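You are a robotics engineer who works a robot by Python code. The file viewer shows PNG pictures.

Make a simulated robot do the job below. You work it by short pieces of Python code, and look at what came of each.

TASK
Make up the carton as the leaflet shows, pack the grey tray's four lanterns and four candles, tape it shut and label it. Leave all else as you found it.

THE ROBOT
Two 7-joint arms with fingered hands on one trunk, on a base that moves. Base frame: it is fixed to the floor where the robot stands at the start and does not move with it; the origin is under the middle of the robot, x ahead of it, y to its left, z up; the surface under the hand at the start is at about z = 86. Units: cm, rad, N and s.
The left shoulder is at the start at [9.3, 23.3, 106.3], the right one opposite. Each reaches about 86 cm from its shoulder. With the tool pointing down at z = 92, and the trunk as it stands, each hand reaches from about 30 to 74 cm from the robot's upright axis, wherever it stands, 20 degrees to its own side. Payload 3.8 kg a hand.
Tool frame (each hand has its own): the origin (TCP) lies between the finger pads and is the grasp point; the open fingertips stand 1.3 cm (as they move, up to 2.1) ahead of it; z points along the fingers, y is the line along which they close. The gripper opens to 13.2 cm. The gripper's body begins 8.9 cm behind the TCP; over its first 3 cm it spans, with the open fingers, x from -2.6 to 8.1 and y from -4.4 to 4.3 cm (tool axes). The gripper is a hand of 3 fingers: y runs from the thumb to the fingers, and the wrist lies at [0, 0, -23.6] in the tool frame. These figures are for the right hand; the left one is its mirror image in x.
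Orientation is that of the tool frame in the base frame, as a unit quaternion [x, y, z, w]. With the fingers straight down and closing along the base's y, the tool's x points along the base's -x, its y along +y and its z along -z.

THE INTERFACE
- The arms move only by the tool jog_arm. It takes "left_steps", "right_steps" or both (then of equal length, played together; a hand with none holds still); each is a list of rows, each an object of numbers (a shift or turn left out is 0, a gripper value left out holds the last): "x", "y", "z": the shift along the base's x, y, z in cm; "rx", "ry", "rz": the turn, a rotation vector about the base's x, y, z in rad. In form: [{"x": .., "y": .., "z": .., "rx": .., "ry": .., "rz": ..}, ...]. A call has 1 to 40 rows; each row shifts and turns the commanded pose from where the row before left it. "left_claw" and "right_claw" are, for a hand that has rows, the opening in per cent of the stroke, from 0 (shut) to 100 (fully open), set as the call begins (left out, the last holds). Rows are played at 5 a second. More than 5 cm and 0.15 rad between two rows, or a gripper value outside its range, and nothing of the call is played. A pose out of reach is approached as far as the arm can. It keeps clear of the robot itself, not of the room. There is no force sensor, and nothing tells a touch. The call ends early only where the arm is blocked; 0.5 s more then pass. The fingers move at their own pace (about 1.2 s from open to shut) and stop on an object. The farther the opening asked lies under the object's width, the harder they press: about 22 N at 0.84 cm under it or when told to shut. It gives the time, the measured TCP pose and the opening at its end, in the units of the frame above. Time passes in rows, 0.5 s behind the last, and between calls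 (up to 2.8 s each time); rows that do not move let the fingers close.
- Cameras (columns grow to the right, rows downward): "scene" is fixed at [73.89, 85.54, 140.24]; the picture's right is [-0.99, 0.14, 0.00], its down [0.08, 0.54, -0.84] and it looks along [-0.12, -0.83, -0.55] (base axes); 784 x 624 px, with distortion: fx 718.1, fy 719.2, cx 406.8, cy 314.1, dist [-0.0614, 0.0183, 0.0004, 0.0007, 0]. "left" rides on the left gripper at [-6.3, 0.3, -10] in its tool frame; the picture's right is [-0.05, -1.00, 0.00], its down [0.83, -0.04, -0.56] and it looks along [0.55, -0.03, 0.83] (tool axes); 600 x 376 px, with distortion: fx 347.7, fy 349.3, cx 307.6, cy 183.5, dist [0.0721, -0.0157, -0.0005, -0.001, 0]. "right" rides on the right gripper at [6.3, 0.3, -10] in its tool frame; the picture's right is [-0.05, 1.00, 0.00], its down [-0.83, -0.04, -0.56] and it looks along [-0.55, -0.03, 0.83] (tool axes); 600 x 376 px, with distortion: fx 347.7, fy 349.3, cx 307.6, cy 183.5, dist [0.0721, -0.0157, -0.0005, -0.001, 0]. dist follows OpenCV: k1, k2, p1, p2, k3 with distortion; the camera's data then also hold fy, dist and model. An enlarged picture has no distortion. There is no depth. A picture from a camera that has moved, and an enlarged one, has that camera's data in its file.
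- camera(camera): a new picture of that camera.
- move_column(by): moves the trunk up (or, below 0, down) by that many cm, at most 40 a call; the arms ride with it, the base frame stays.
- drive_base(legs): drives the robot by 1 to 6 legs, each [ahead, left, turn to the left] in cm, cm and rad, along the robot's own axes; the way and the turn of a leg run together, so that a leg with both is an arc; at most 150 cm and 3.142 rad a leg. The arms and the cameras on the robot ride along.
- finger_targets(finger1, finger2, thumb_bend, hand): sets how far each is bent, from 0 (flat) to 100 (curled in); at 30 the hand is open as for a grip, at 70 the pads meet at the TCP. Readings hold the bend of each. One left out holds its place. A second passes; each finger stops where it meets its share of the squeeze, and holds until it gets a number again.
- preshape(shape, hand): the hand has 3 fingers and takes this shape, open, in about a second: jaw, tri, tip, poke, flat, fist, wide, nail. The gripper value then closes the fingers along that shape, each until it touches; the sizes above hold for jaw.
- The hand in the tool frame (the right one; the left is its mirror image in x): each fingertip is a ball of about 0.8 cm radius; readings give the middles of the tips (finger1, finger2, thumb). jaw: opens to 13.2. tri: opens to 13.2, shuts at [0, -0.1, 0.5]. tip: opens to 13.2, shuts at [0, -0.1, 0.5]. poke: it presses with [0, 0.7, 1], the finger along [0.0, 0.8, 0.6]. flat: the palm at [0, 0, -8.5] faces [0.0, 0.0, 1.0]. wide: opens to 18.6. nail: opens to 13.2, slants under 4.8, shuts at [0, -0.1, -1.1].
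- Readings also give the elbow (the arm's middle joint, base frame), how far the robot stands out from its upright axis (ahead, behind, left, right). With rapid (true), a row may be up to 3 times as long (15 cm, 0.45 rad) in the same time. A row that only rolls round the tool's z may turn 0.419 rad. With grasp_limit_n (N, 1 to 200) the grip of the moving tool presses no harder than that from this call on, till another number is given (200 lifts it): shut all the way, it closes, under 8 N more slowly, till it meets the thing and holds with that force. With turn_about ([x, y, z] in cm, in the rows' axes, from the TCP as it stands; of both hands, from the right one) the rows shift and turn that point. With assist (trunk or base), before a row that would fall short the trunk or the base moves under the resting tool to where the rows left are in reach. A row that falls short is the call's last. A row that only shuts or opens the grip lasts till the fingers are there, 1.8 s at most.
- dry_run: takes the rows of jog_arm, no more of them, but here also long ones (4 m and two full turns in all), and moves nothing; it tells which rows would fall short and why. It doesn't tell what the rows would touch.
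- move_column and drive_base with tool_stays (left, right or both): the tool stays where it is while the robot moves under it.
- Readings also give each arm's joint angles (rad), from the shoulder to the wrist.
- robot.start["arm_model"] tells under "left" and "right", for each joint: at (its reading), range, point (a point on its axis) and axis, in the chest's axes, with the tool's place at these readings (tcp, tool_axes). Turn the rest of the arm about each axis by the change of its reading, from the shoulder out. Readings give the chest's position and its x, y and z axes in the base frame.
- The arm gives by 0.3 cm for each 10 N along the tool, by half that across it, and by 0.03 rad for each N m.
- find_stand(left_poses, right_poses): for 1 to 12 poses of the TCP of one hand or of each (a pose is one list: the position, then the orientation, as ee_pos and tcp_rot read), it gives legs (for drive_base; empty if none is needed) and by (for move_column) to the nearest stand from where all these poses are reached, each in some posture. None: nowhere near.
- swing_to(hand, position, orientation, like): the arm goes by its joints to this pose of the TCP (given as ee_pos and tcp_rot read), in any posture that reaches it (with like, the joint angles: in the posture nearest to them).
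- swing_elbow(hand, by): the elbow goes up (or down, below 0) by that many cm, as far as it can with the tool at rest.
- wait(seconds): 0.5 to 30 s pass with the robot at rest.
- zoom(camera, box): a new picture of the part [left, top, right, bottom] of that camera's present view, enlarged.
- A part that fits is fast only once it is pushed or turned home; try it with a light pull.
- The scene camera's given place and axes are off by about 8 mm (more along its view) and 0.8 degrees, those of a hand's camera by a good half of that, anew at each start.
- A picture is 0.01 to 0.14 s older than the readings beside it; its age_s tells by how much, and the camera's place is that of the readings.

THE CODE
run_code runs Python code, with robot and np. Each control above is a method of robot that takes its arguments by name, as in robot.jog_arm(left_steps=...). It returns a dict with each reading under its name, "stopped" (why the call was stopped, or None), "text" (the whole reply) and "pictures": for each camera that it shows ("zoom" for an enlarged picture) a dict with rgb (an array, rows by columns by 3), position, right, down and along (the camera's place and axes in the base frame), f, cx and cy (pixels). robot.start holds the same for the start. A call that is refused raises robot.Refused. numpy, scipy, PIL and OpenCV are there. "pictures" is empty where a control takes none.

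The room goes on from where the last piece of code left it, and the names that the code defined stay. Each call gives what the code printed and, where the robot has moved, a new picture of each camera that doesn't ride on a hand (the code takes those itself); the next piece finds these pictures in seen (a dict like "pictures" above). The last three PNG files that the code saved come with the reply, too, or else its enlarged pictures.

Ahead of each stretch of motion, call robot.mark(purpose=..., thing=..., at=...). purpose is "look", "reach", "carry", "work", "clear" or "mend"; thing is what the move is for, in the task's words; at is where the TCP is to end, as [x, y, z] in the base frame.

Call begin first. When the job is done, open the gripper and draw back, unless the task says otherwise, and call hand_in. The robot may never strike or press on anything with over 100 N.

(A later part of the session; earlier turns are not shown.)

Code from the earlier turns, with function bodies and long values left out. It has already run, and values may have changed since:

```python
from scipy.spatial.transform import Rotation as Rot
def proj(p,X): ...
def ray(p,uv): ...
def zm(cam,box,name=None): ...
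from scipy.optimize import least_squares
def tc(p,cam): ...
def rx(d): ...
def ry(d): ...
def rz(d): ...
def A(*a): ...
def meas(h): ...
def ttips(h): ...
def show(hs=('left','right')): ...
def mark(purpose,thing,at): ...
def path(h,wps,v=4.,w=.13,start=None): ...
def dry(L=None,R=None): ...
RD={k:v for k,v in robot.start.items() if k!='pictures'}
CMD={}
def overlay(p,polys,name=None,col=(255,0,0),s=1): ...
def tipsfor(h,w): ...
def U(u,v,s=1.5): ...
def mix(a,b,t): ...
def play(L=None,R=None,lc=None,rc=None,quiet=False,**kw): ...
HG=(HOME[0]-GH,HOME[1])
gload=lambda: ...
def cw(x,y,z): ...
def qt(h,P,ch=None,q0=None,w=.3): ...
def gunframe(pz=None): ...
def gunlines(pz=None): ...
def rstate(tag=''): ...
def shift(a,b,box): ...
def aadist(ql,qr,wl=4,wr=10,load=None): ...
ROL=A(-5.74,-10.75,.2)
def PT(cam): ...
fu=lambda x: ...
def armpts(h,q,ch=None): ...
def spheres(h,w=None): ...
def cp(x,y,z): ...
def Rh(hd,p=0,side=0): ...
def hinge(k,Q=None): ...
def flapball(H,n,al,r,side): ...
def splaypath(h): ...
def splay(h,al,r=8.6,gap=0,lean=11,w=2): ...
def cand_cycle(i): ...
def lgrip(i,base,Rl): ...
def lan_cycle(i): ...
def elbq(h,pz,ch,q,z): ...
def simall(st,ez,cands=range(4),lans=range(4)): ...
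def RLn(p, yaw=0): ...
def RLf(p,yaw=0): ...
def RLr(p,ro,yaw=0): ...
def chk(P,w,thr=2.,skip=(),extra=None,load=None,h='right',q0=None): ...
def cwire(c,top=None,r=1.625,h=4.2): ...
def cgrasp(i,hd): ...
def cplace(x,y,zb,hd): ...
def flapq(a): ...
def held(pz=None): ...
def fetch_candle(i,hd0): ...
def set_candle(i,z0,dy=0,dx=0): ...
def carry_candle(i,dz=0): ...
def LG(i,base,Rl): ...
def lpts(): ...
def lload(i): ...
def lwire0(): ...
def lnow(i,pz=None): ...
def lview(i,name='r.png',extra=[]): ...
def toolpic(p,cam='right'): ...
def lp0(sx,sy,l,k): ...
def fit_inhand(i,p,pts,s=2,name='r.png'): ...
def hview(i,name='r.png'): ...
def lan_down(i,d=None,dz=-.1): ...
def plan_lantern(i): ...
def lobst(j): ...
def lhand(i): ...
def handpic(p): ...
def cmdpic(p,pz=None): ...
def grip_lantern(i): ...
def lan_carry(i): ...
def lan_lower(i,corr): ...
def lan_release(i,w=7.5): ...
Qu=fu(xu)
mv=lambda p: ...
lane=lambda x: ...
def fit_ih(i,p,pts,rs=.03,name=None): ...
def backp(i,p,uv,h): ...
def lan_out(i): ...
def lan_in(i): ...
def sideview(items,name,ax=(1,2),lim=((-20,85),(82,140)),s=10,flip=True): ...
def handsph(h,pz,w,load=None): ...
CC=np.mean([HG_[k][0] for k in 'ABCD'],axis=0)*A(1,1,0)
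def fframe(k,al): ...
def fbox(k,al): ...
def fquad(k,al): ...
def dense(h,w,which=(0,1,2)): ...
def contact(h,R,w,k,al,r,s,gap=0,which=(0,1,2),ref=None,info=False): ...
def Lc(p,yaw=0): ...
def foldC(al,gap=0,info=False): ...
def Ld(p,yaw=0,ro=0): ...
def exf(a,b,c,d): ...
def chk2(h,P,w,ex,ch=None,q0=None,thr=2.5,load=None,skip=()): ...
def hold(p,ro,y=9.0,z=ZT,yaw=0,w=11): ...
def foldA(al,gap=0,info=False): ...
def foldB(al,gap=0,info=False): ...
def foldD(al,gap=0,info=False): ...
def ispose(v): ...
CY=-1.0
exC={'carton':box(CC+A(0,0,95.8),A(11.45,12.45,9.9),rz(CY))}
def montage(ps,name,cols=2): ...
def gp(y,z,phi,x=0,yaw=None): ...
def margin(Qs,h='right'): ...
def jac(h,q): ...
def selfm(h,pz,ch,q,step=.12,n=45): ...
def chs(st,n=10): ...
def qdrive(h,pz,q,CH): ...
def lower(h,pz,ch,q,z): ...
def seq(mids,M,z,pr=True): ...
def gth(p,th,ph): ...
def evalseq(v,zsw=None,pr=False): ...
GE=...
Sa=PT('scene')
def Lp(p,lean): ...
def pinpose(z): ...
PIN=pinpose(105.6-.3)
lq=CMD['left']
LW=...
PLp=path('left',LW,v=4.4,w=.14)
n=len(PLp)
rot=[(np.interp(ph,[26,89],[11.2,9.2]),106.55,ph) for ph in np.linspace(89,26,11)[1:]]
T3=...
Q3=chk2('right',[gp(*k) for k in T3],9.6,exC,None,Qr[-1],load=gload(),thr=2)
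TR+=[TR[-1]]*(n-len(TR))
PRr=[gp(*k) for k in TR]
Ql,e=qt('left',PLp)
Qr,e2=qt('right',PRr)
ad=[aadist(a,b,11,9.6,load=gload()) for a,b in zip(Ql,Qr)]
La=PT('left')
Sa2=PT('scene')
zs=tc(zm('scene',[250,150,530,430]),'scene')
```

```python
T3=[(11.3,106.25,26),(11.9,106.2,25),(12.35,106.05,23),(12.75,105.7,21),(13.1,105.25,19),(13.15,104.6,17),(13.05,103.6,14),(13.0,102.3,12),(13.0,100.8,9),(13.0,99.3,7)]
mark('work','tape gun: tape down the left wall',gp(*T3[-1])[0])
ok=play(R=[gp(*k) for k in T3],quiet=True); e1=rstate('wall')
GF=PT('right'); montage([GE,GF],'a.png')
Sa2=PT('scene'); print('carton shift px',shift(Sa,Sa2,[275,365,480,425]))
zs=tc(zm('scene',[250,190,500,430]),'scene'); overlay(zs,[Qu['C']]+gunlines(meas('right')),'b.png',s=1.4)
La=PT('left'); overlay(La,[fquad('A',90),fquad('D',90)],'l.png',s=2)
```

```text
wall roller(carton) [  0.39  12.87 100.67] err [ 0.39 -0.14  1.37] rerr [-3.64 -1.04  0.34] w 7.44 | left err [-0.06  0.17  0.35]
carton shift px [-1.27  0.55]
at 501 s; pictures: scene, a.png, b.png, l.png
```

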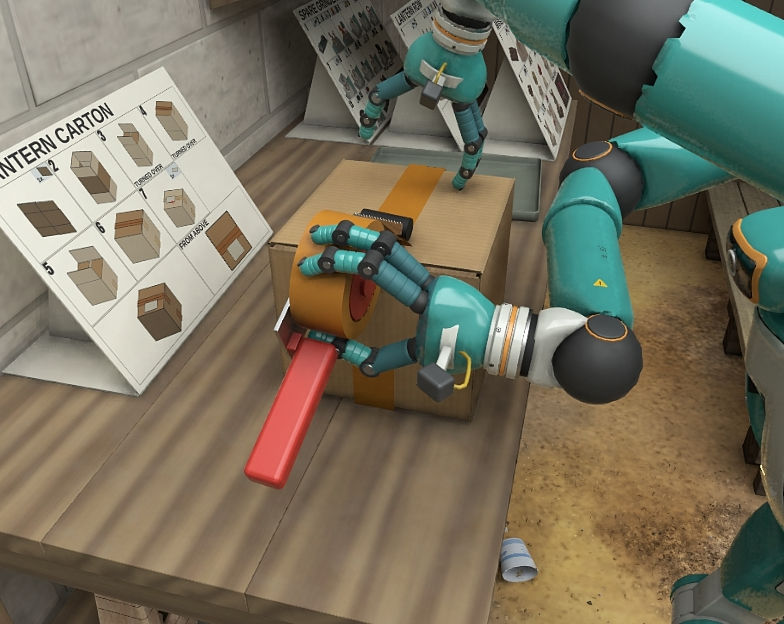

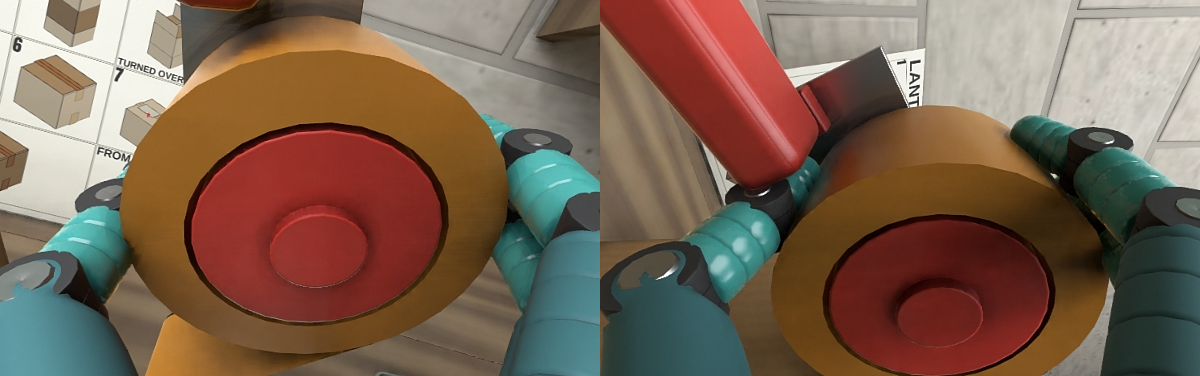

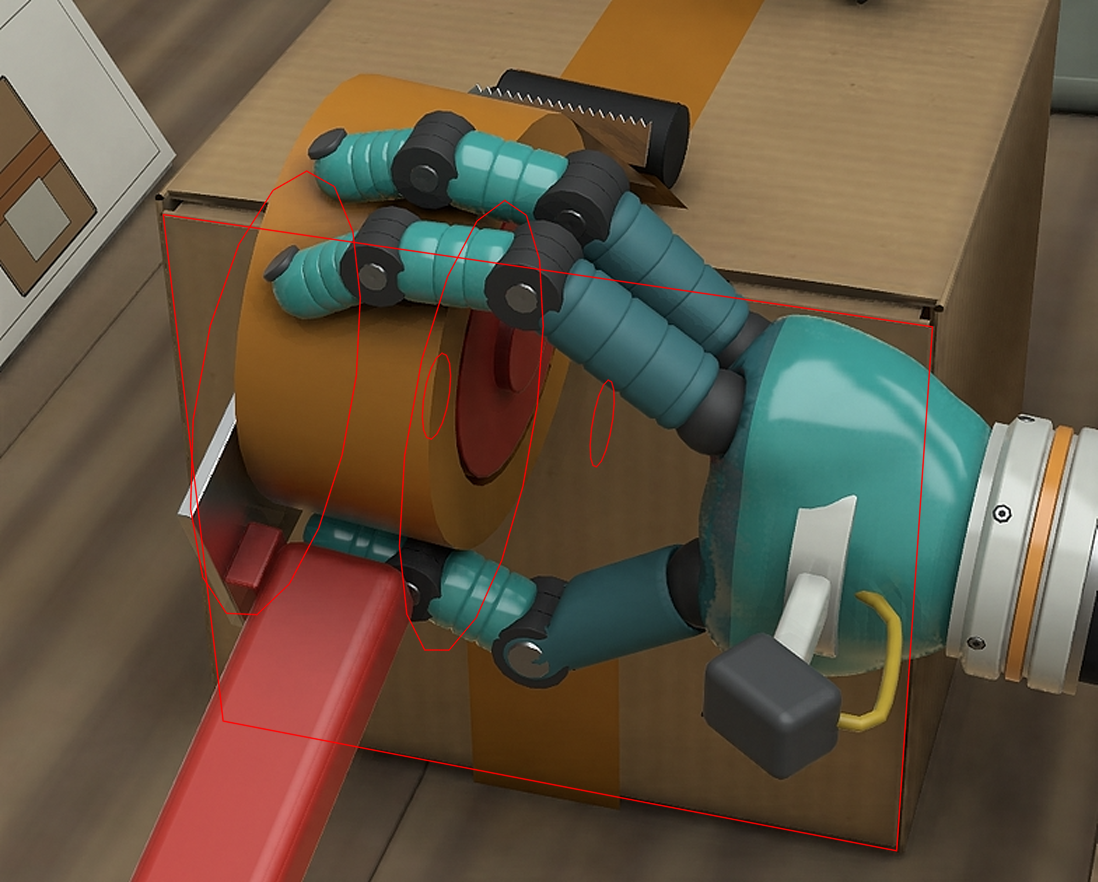

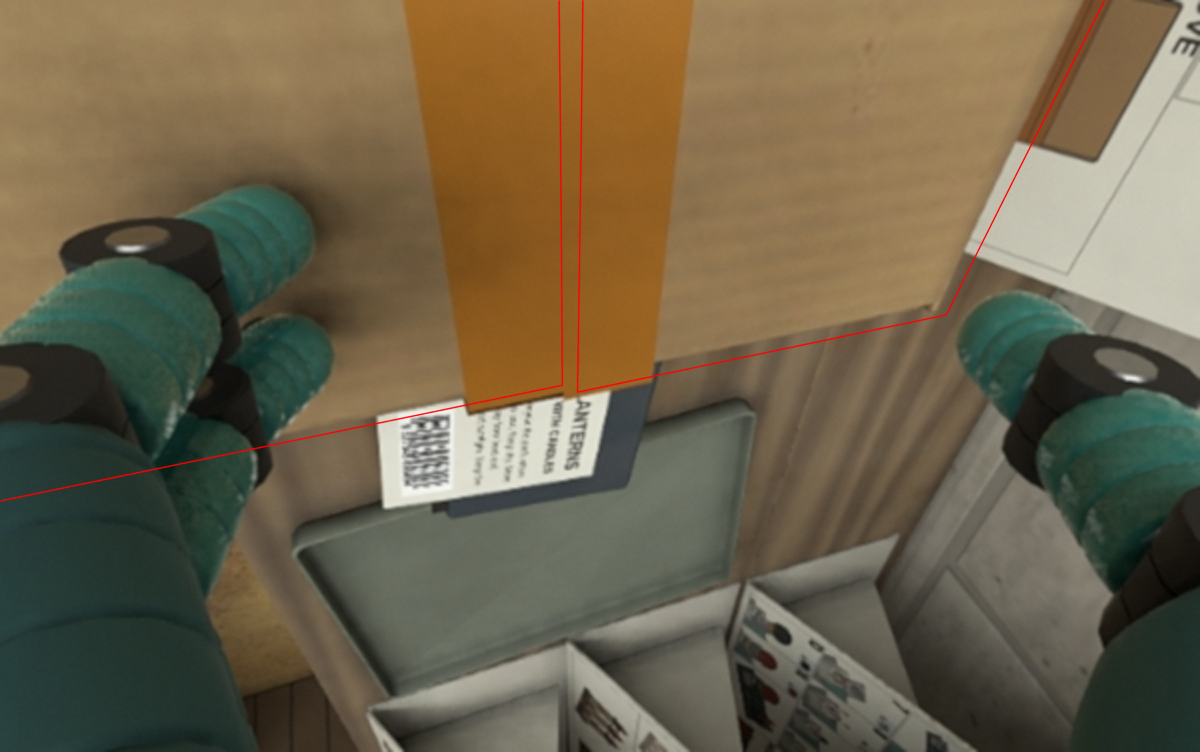

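```python
show(); print(meas('right')[1].inv().apply(ttips('right')-meas('right')[0]).round(2).tolist())
print({k:v for k,v in RD.items() if 'bend' in k or 'finger' in k})
MZ1=tc(zm('scene',[330,180,450,280]),'scene'); MZ2=tc(zm('scene',[220,190,480,500]),'scene'); MR=PT('right')
overlay(MZ1,[],'a.png',s=1.5); overlay(MZ2,[],'b.png',s=1.5); overlay(MR,[],'r.png',s=2)
```

```text
t 500.6 stopped None stand [ 1.2  45.06 -0.  ]
left [ 54.62  27.98 109.26] err [-0.06  0.17  0.35] rerr [-0.08  0.36 -0.53] w 10.97 q [ 2.06  0.22 -1.46  0.98 -1.43  1.27  1.15] elb [ 33.18  58.63 130.  ]
right [ 55.79  58.74 107.03] err [0.21 0.29 0.74] rerr [-3.64 -1.04  0.34] w 7.44 q [ 1.39  0.08 -1.36  1.51 -0.42 -1.71  1.53] elb [ 33.07  28.92 108.25]
[[1.22, 4.22, 0.5], [-1.18, 5.85, 0.4], [0.08, -4.2, 0.38]]
{'left_bend': [37.0, 37.0, 37.0], 'left_fingertips': [[-1.21, 6.21, 0.64], [1.19, 6.24, 0.47], [0.04, -6.42, 0.45]], 'right_bend': [49.0, 39.0, 50.0], 'right_fingertips': [[1.22, 4.22, 0.5], [-1.18, 5.85, 0.4], [0.08, -4.2, 0.38]]}
at 501 s; pictures: a.png, b.png, r.png
```

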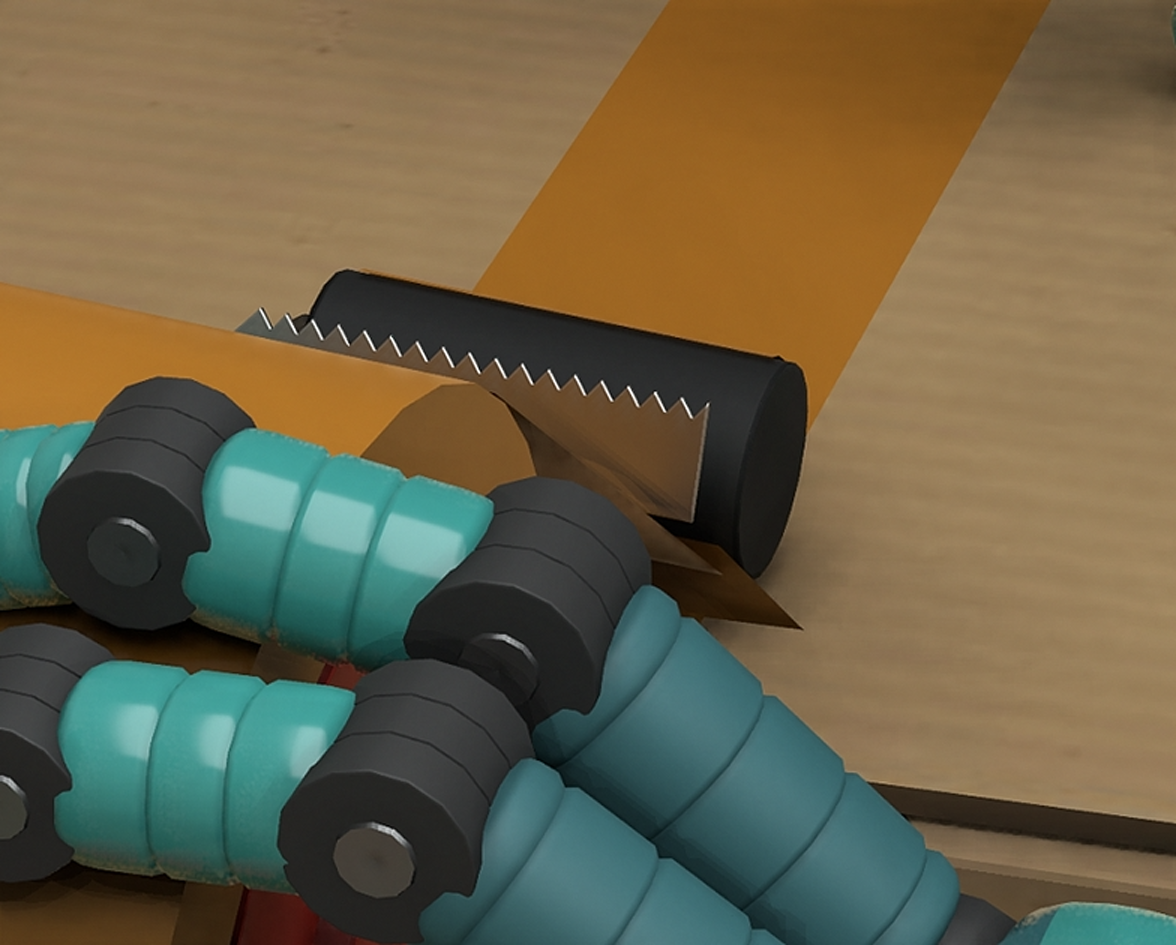

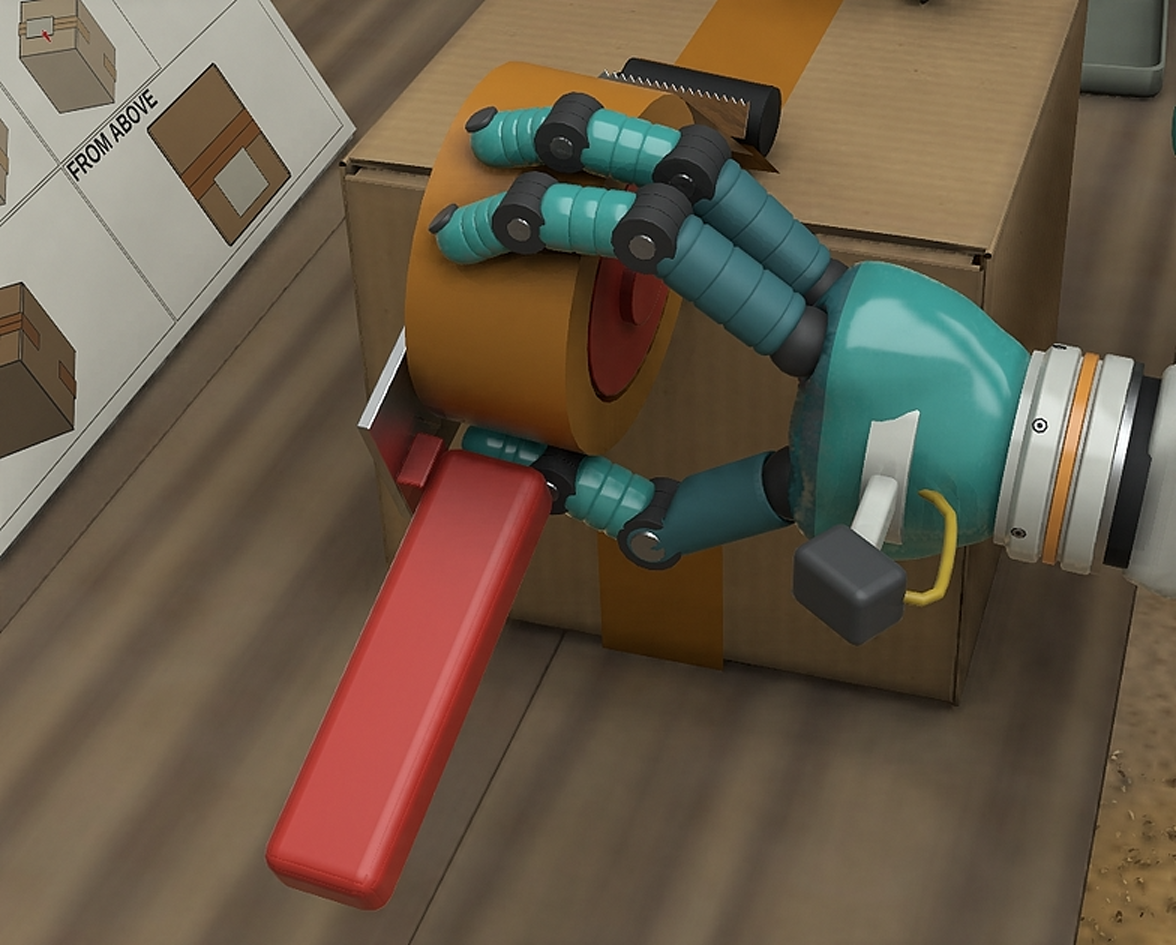

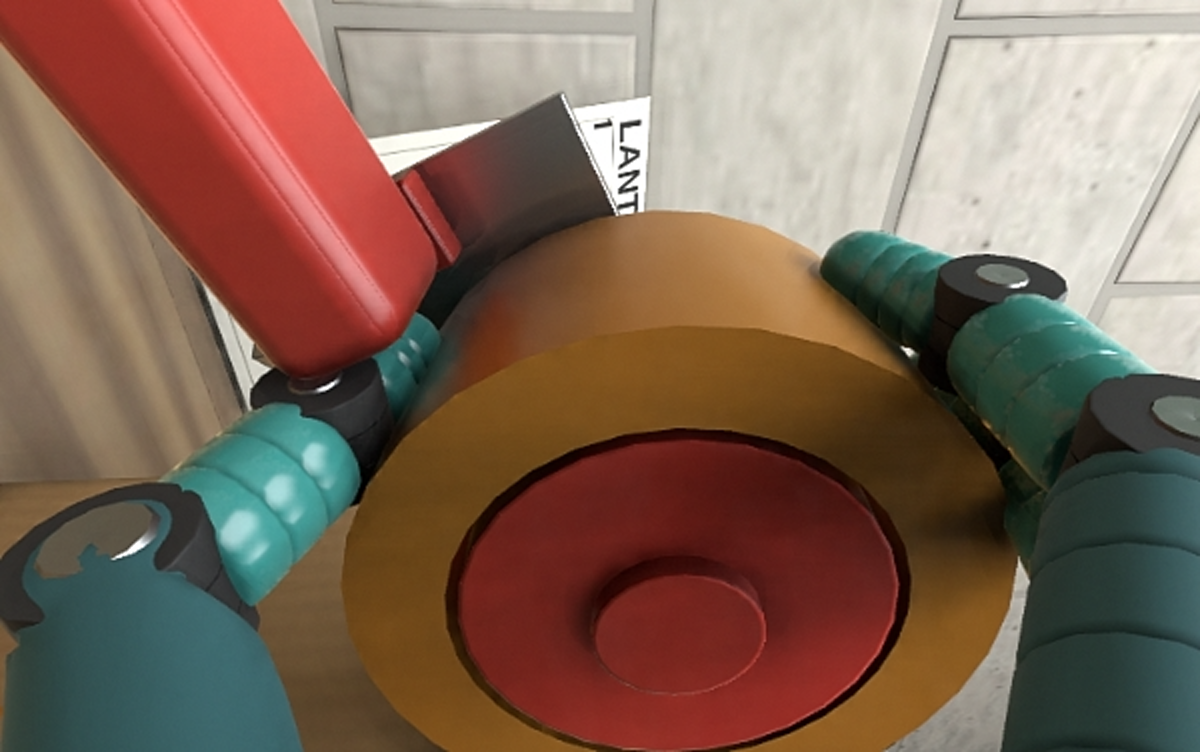

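```python
HG0=HG
def toG(p,uv,zg,H=None):
    H=H or HG0; hp=handpic(p); o,v=ray(hp,uv); o=H[0]+H[1].apply(o); v=H[1].apply(np.array(v).reshape(3)); return o+v*(zg-o[2])/v[2]
ring=np.array([toG(GE,A(*uv),2.45) for uv in[(185,228),(448,226),(320,124),(315,325)]]); print(ring.round(2))
outr=np.array([toG(GE,A(*uv),2.45) for uv in[(121,205),(508,200),(320,52),(300,353)]]); print(outr.round(2))
rp_=np.array([toG(MR,U(*uv,2),2.45) for uv in[(447,603),(910,585),(695,428),(480,510),(850,478),(890,660),(480,700)]]); op_=np.array([toG(MR,U(*uv,2),2.45) for uv in[(343,580),(1017,560),(700,326),(410,430),(930,390),(400,700)]])
def circ(P):
    s=least_squares(lambda x:np.linalg.norm(P[:,:2]-x[:2],axis=1)-x[2],[0,0,4.]); return s.x.round(2),s.fun.round(2)
print(circ(ring),circ(outr)); print(circ(rp_),circ(op_))
mp=meas('right')
def gpose(x):
    o,Rg=gunframe(mp); return o+Rg.apply(x[:3]),Rg*Rot.from_rotvec(np.radians(x[3:]))
def gwire(o,Rg):
    a=np.linspace(0,2*np.pi,25)[:-1]; cir=np.c_[np.cos(a),np.sin(a),0*a]
    L=[o+Rg.apply(c_+cir*r+A(0,0,z)) for c_,r,zs_ in((ROL,1.24,(-2.6,2.6)),(A(0,0,0),5.3,(-2.45,2.45)),(A(0,0,0),3.75,(2.45,))) for z in zs_]
    for z in(-1.7,1.5): L.append(o+Rg.apply([[-4.4,5.6,z],[-1.2,5.6,z],[-1.2,20.8,z],[-4.4,20.8,z]]))
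    return L
c1=circ(rp_)[0]-circ(ring)[0]
for ang in(-28,):
    x=np.r_[c1[0],c1[1],0,0,0,0]; x[5]=-ang
    o,Rg=gpose(x); print(x,'phi',np.degrees(np.arctan2(Rg.apply([0,1,0])[2],Rg.apply([0,1,0])[1])),rz(-CY).apply(o+Rg.apply(ROL)-CC))
    overlay(MZ2,gwire(o,Rg),'b.png',s=1.5); overlay(MR,gwire(o,Rg),'r.png',s=2)
```

```text
[[-3.77  0.42  2.45]
 [ 3.65  0.81  2.45]
 [-0.37  3.74  2.45]
 [ 0.26 -3.91  2.45]]
[[-5.27  1.15  2.45]
 [ 5.    1.8   2.45]
 [-0.54  5.32  2.45]
 [-0.15 -5.61  2.45]]
(array([-0.02, -0.09,  3.81]), array([-0.03, -0.03,  0.03,  0.02])) (array([-0.03, -0.14,  5.44]), array([-0.04, -0.04,  0.05,  0.03]))
(array([ 0.98, -3.05,  4.05]), array([-0.17, -0.13,  0.13,  0.08, -0.08,  0.12,  0.05])) (array([ 0.97, -2.71,  5.47]), array([-0.03,  0.04,  0.  ,  0.06, -0.06, -0.01]))
[ 1.   -2.96  0.    0.    0.   28.  ] phi -24.619819154057453 [  0.3    8.08 107.12]
at 501 s; pictures: b.png, r.png
```

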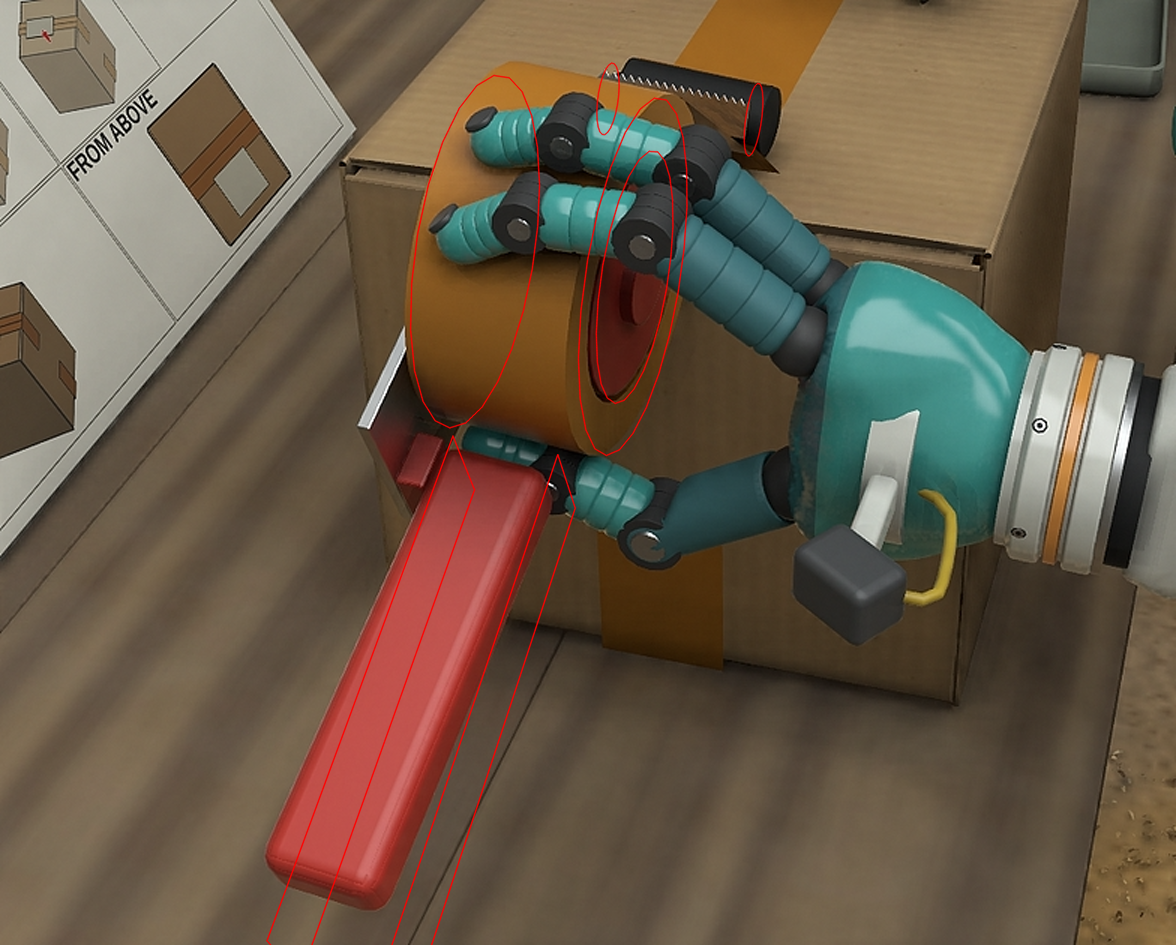

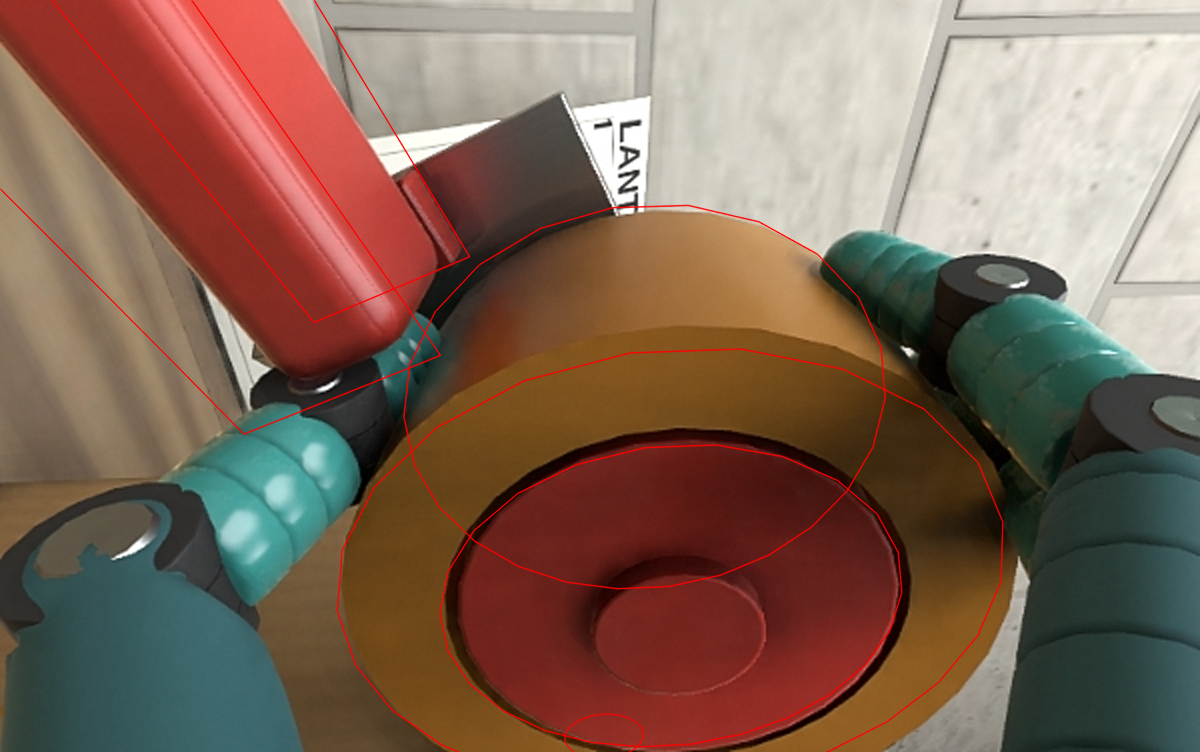

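```python
def circres(p,uv,o,Rg,zg,r,c=(0,0)):
    a,v=ray(p,uv); v=np.array(v).reshape(3); a=Rg.inv().apply(a-o); v=Rg.inv().apply(v); q=a+v*(zg-a[2])/v[2]; return np.linalg.norm(q[:2]-c)-r
hpR=handpic(MR)
def fitgun(p,front,rear,extra=None,x0=None,rs=6):
    hp=handpic(p)
    def gh_(x): 
        R0=HG0[1].inv(); t0=R0.apply(-HG0[0]); return t0+R0.apply(x[:3]),R0*Rot.from_rotvec(np.radians(x[3:]))
    def r(x):
        o,Rg=gh_(x); out=[circres(hp,U(*uv,2),o,Rg,2.45,5.44)/.04 for uv in front]+[circres(hp,U(*uv,2),o,Rg,-2.45,5.44)/.08 for uv in rear]+list(x[3:5]/rs)
        if extra: out+=list(extra(o,Rg))
        return np.array(out)
    s=least_squares(r,x0 if x0 is not None else np.zeros(6)); print('x',s.x.round(2),'res',s.fun.round(1)); return s.x,gh_(s.x)
def ex(o,Rg):
    O=mp[0]+mp[1].apply(o); R=mp[1]*Rg
    return np.r_[(proj(MZ1,[O+R.apply(ROL+A(0,0,2.6))])[0]-U(772,468,1.5))/5,(rz(-CY).apply(O+R.apply(ROL)-CC)[2]-106.92)/.15]
xg,(oh,Rh_)=fitgun(MR,[(343,580),(1017,560),(700,326),(410,430),(930,390),(400,700),(540,352),(820,340),(975,670)],[(660,211),(560,231),(780,240)],ex,A(1,-3,0,0,0,28))
O=mp[0]+mp[1].apply(oh); RG=mp[1]*Rh_
print('roll centre',rz(-CY).apply(O-CC),'roller',rz(-CY).apply(O+RG.apply(ROL)-CC),'axis',RG.apply([0,0,1]),'y',RG.apply([0,1,0]))
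overlay(MZ2,gwire(O,RG),'b.png',s=1.5); overlay(MR,gwire(O,RG),'r.png',s=2)
print('hand frame: roll centre',oh)
```

```text
x [ 1.06 -2.95  0.06 -3.84 -2.   28.4 ] res [ 1.2 -0.  -0.4  0.6  1.4 -0.5 -0.1  0.6  0.5 -0.9 -0.6 -2.3 -0.6 -0.3  1.1  1.3  2. ]
roll centre [  0.35  20.25 107.92] roller [ -0.44   8.11 107.22] axis [-1.    0.07 -0.07] y [ 0.09  0.9  -0.42]
hand frame: roll centre [-3.15  0.67 -0.55]
at 501 s; pictures: b.png, r.png
```

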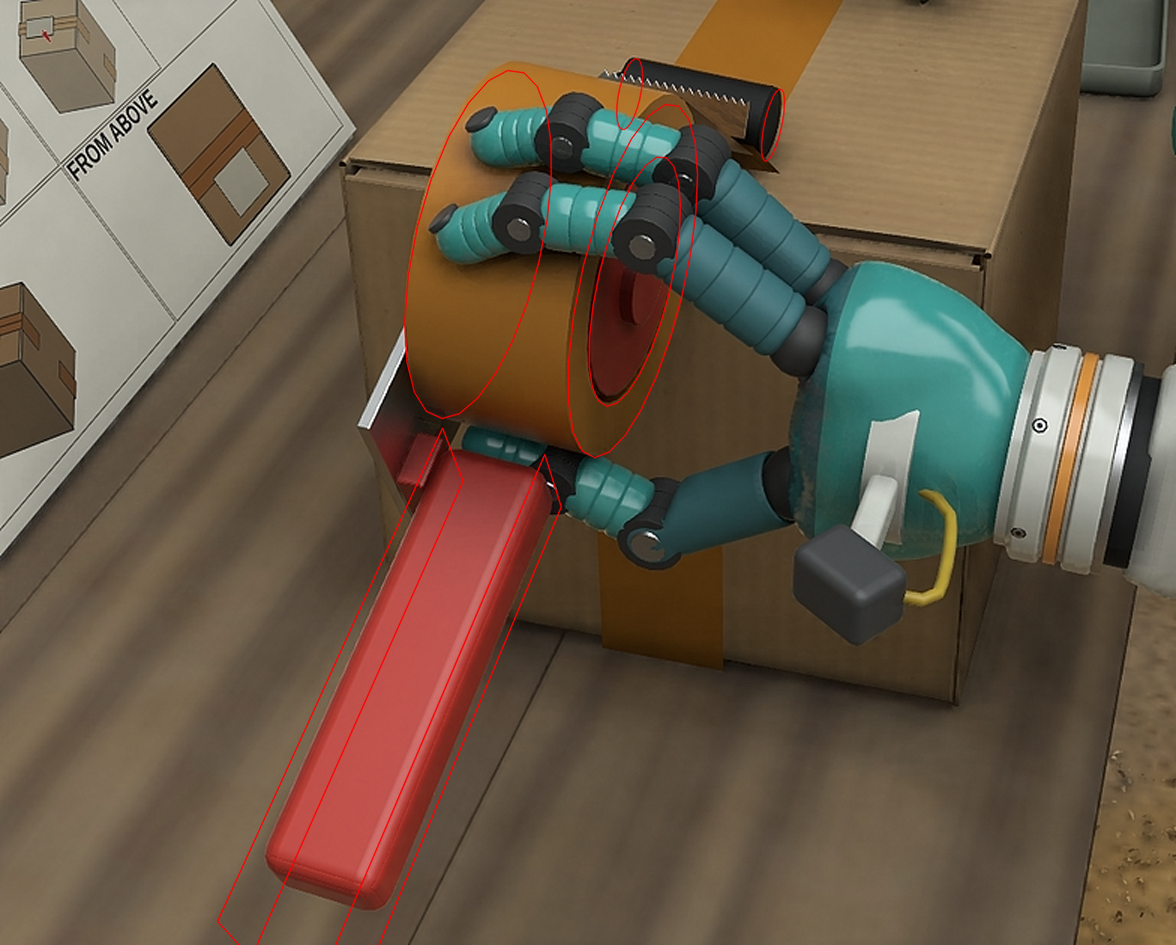

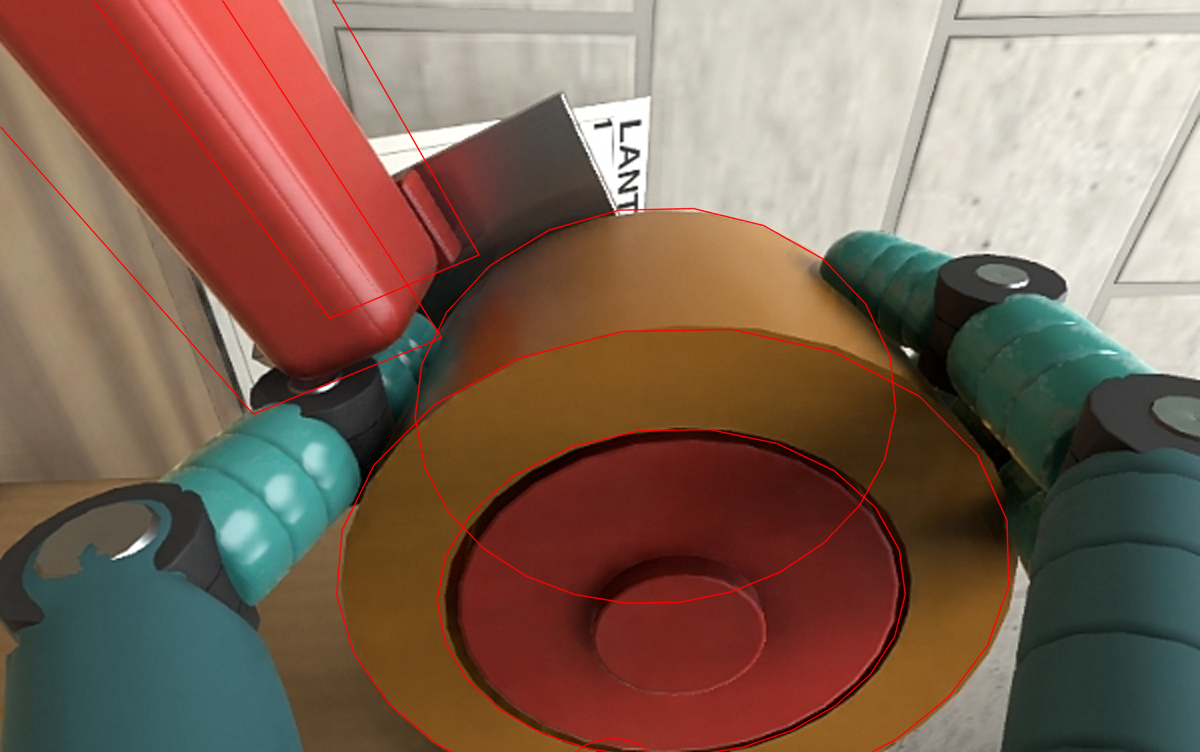

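```python
HG=(Rh_.inv().apply(-oh),Rh_.inv())
print('check',gunframe(mp)[0]-O)
OFF=A(0,.2,.12)   # free-state offset of the measured pose from my commanded one
def gq(y,z,phi,x=0): 
    p,R=gp(y,z,phi,x); return (p-OFF,R)
c0=CMD['right']; m0=(mp[0]-OFF,mp[1])
Pu=[((c0[0]+m0[0])/2,mix(c0[1],m0[1],.5)),m0,(m0[0]+A(0,0,.7),rx(2.5)*m0[1])]
Pu+=path('right',[gq(8.3,107.5,-14,-.3),gq(8.4,107.5,-4,-.2),gq(8.5,107.5,6,-.1),gq(8.6,107.5,16),gq(8.7,107.5,26),gq(8.8,107.5,34)],start=Pu[-1],v=2.4,w=.11)
for pz in Pu:
    o,Rg=gunframe((pz[0]+OFF,pz[1])); y=Rg.apply([0,1,0]); print(rz(-CY).apply(o+Rg.apply(ROL)-CC).round(2),round(float(np.degrees(np.arctan2(y[2],y[1])))),end='; ')
Qs=chk2('right',Pu,8,exC,load=gload()); ql=np.array(RD['left_joint angles']); print('arms',min(aadist(ql,b,11,8,load=gload()) for b in Qs)); dry(R=Pu)
```

```text
check [0. 0. 0.]
[ -0.59   8.07 106.45] -23; [ -0.44   8.11 107.22] -25; [ -0.44   8.12 107.26] -22; [ -0.35   8.16 107.38] -18; [ -0.3   8.3 107.5] -14; [ -0.25   8.29 107.48] -9; [ -0.2   8.4 107.5] -4; [ -0.15   8.4  107.48] 1; [ -0.1   8.5 107.5] 6; [ -0.05   8.5  107.47] 11; [  0.    8.6 107.5] 16; [  0.     8.61 107.46] 21; [  0.    8.7 107.5] 26; [  0.     8.73 107.47] 30; [  0.    8.8 107.5] 34; r 15 e0.00 dq 0.06 q2 0.08..0.16 q4 1.51..1.87 |q5| 0.49 |q6| 1.70 |q7| 2.00 elb [ 33.  25. 106.] {'carton': (-1.2, 0, 76)}
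arms 3.9
every row is in reach
right fingertips at the last pose, as now bent (base frame): [[70.3, 24.8, 124.0], [69.2, 22.3, 123.0], [72.7, 30.5, 118.1]]
at 501 s; pictures: scene
```

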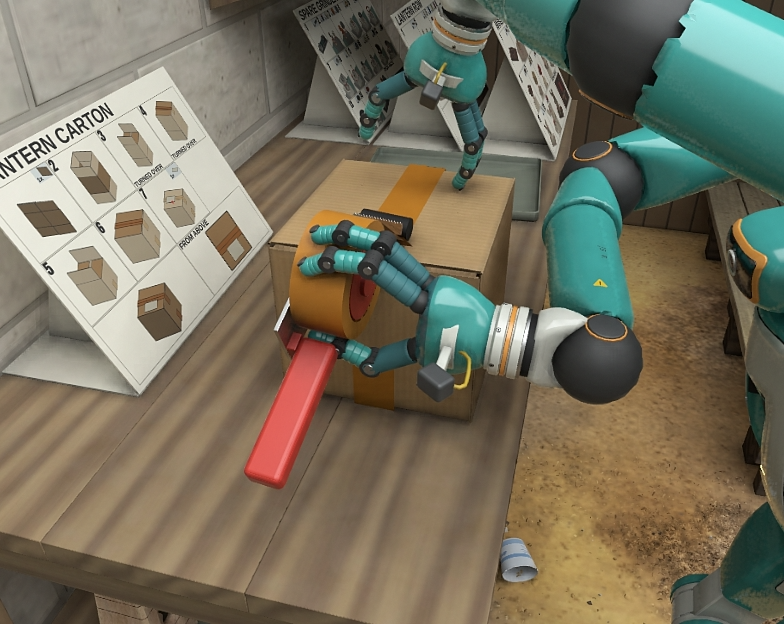

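```python
mark('mend','tape gun',Pu[-1][0])
ok=play(R=Pu[:7],quiet=True); e1=rstate('unload'); print(RD['right_fingertips'],RD['right_bend'])
MR2=PT('right'); mp=meas('right'); O,RG=gunframe(mp)
MZ2=tc(zm('scene',[220,150,480,420]),'scene'); overlay(MZ2,gwire(O,RG),'b.png',s=1.5); overlay(MR2,gwire(O,RG),'r.png',s=2)
```

```text
unload roller(carton) [ -0.11   8.36 107.68] err [0.09 0.16 0.3 ] rerr [ 0.22  0.03 -0.16] w 7.37 | left err [0.09 0.18 0.33]
[[1.21, 3.76, 0.53], [-1.16, 5.54, 0.5], [0.02, -4.52, 0.39]] [52.0, 42.0, 48.0]
at 502 s; pictures: scene, b.png, r.png
```

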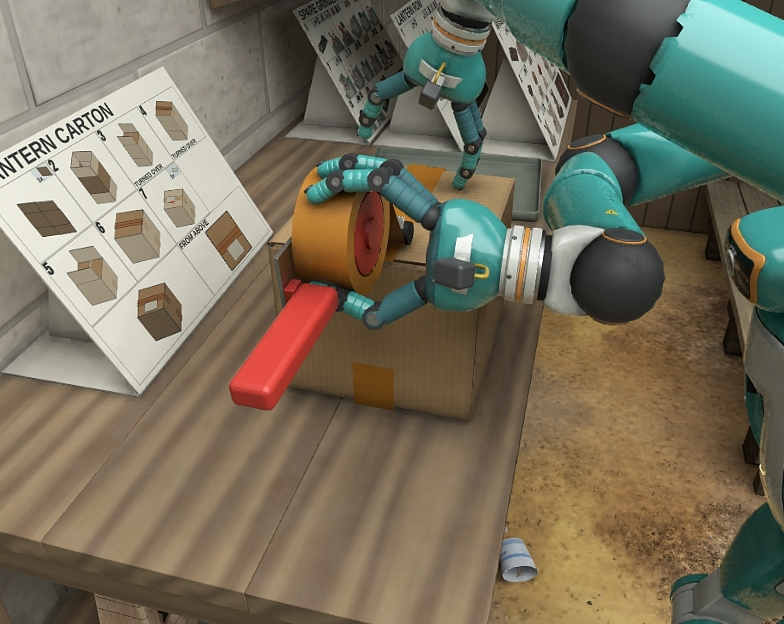

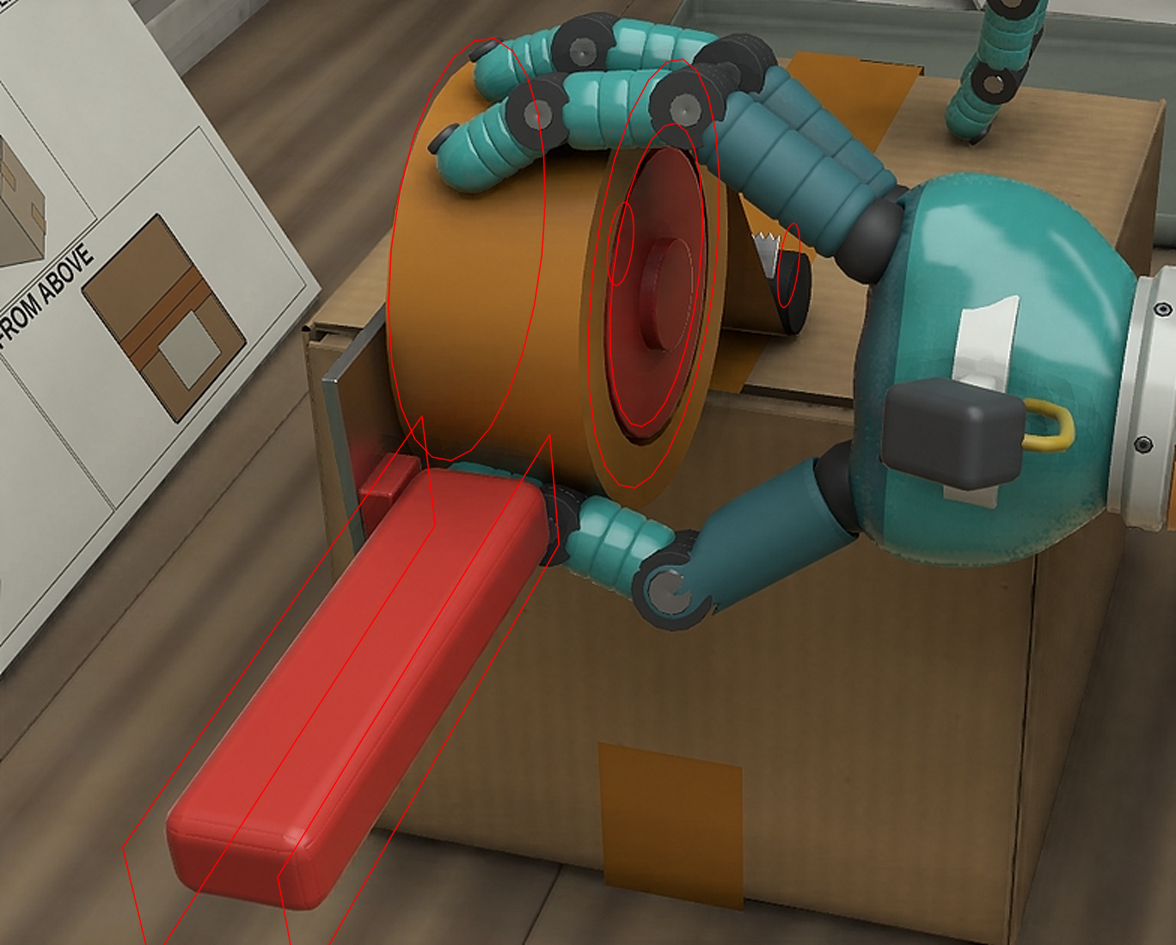

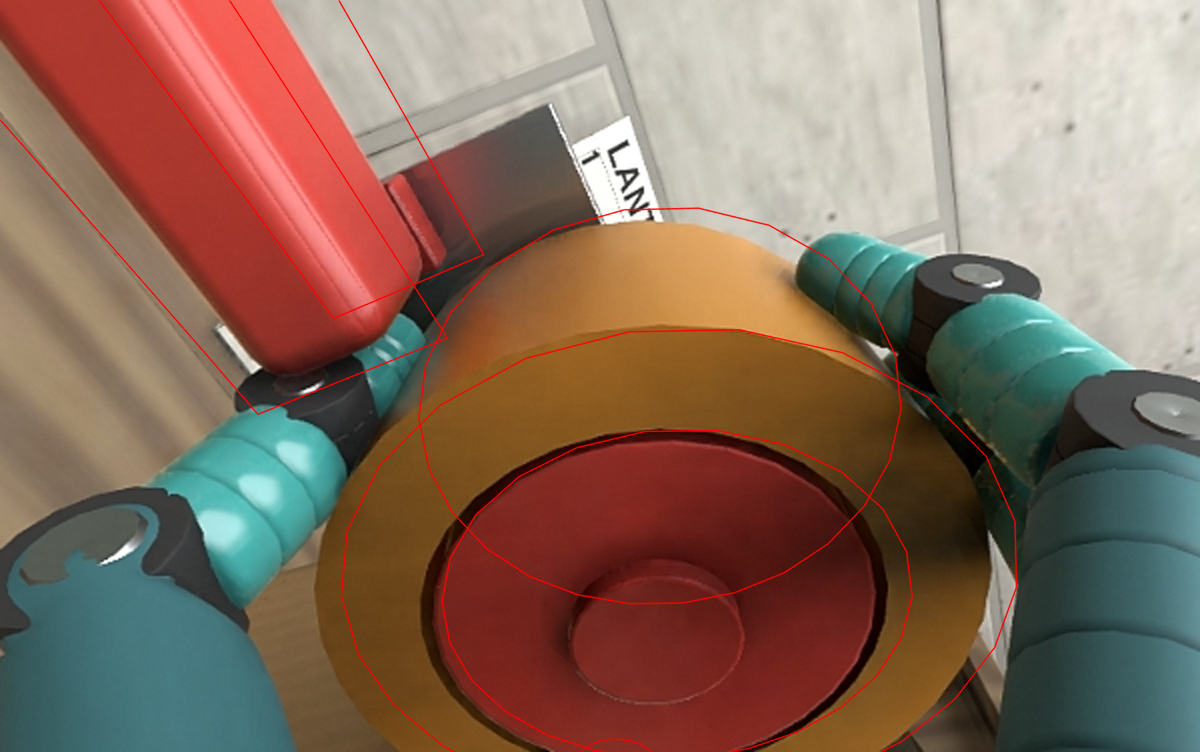

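```python
MZ1=tc(zm('scene',[365,200,445,270]),'scene')
PLC=None
def ex(o,Rg):
    O=mp[0]+mp[1].apply(o); R=mp[1]*Rg
    return np.r_[(proj(MZ2,[O+R.apply(ROL+A(0,0,2.6))])[0]-U(796,292,1.5))/2]
xg2,(oh,Rh_)=fitgun(MR2,[(316,590),(991,560),(680,324),(390,425),(900,385),(375,700),(520,350),(800,335),(950,680)],[(650,221),(540,243),(760,246)],ex,xg)
O=mp[0]+mp[1].apply(oh); RG=mp[1]*Rh_
print('roll centre',rz(-CY).apply(O-CC),'roller',rz(-CY).apply(O+RG.apply(ROL)-CC),'axis',RG.apply([0,0,1]),'y',RG.apply([0,1,0]))
overlay(MZ1,gwire(O,RG)+[fquad('A',90)],'a.png',s=1.5); overlay(MZ2,gwire(O,RG),'b.png',s=1.5); overlay(MR2,gwire(O,RG),'r.png',s=2)
```

```text
x [ 0.7  -3.08  0.07 -5.61 -1.45 26.41] res [ 3.1 -0.6 -1.   0.6  1.7 -1.7 -1.1  2.   0.6 -1.7 -1.6 -2.  -0.9 -0.2  1.3  0.2]
roll centre [  0.1   19.5  112.33] roller [ -0.53   8.58 106.95] axis [-1.    0.05  0.02] y [ 0.05  1.   -0.03]
at 502 s; pictures: a.png, b.png, r.png
```

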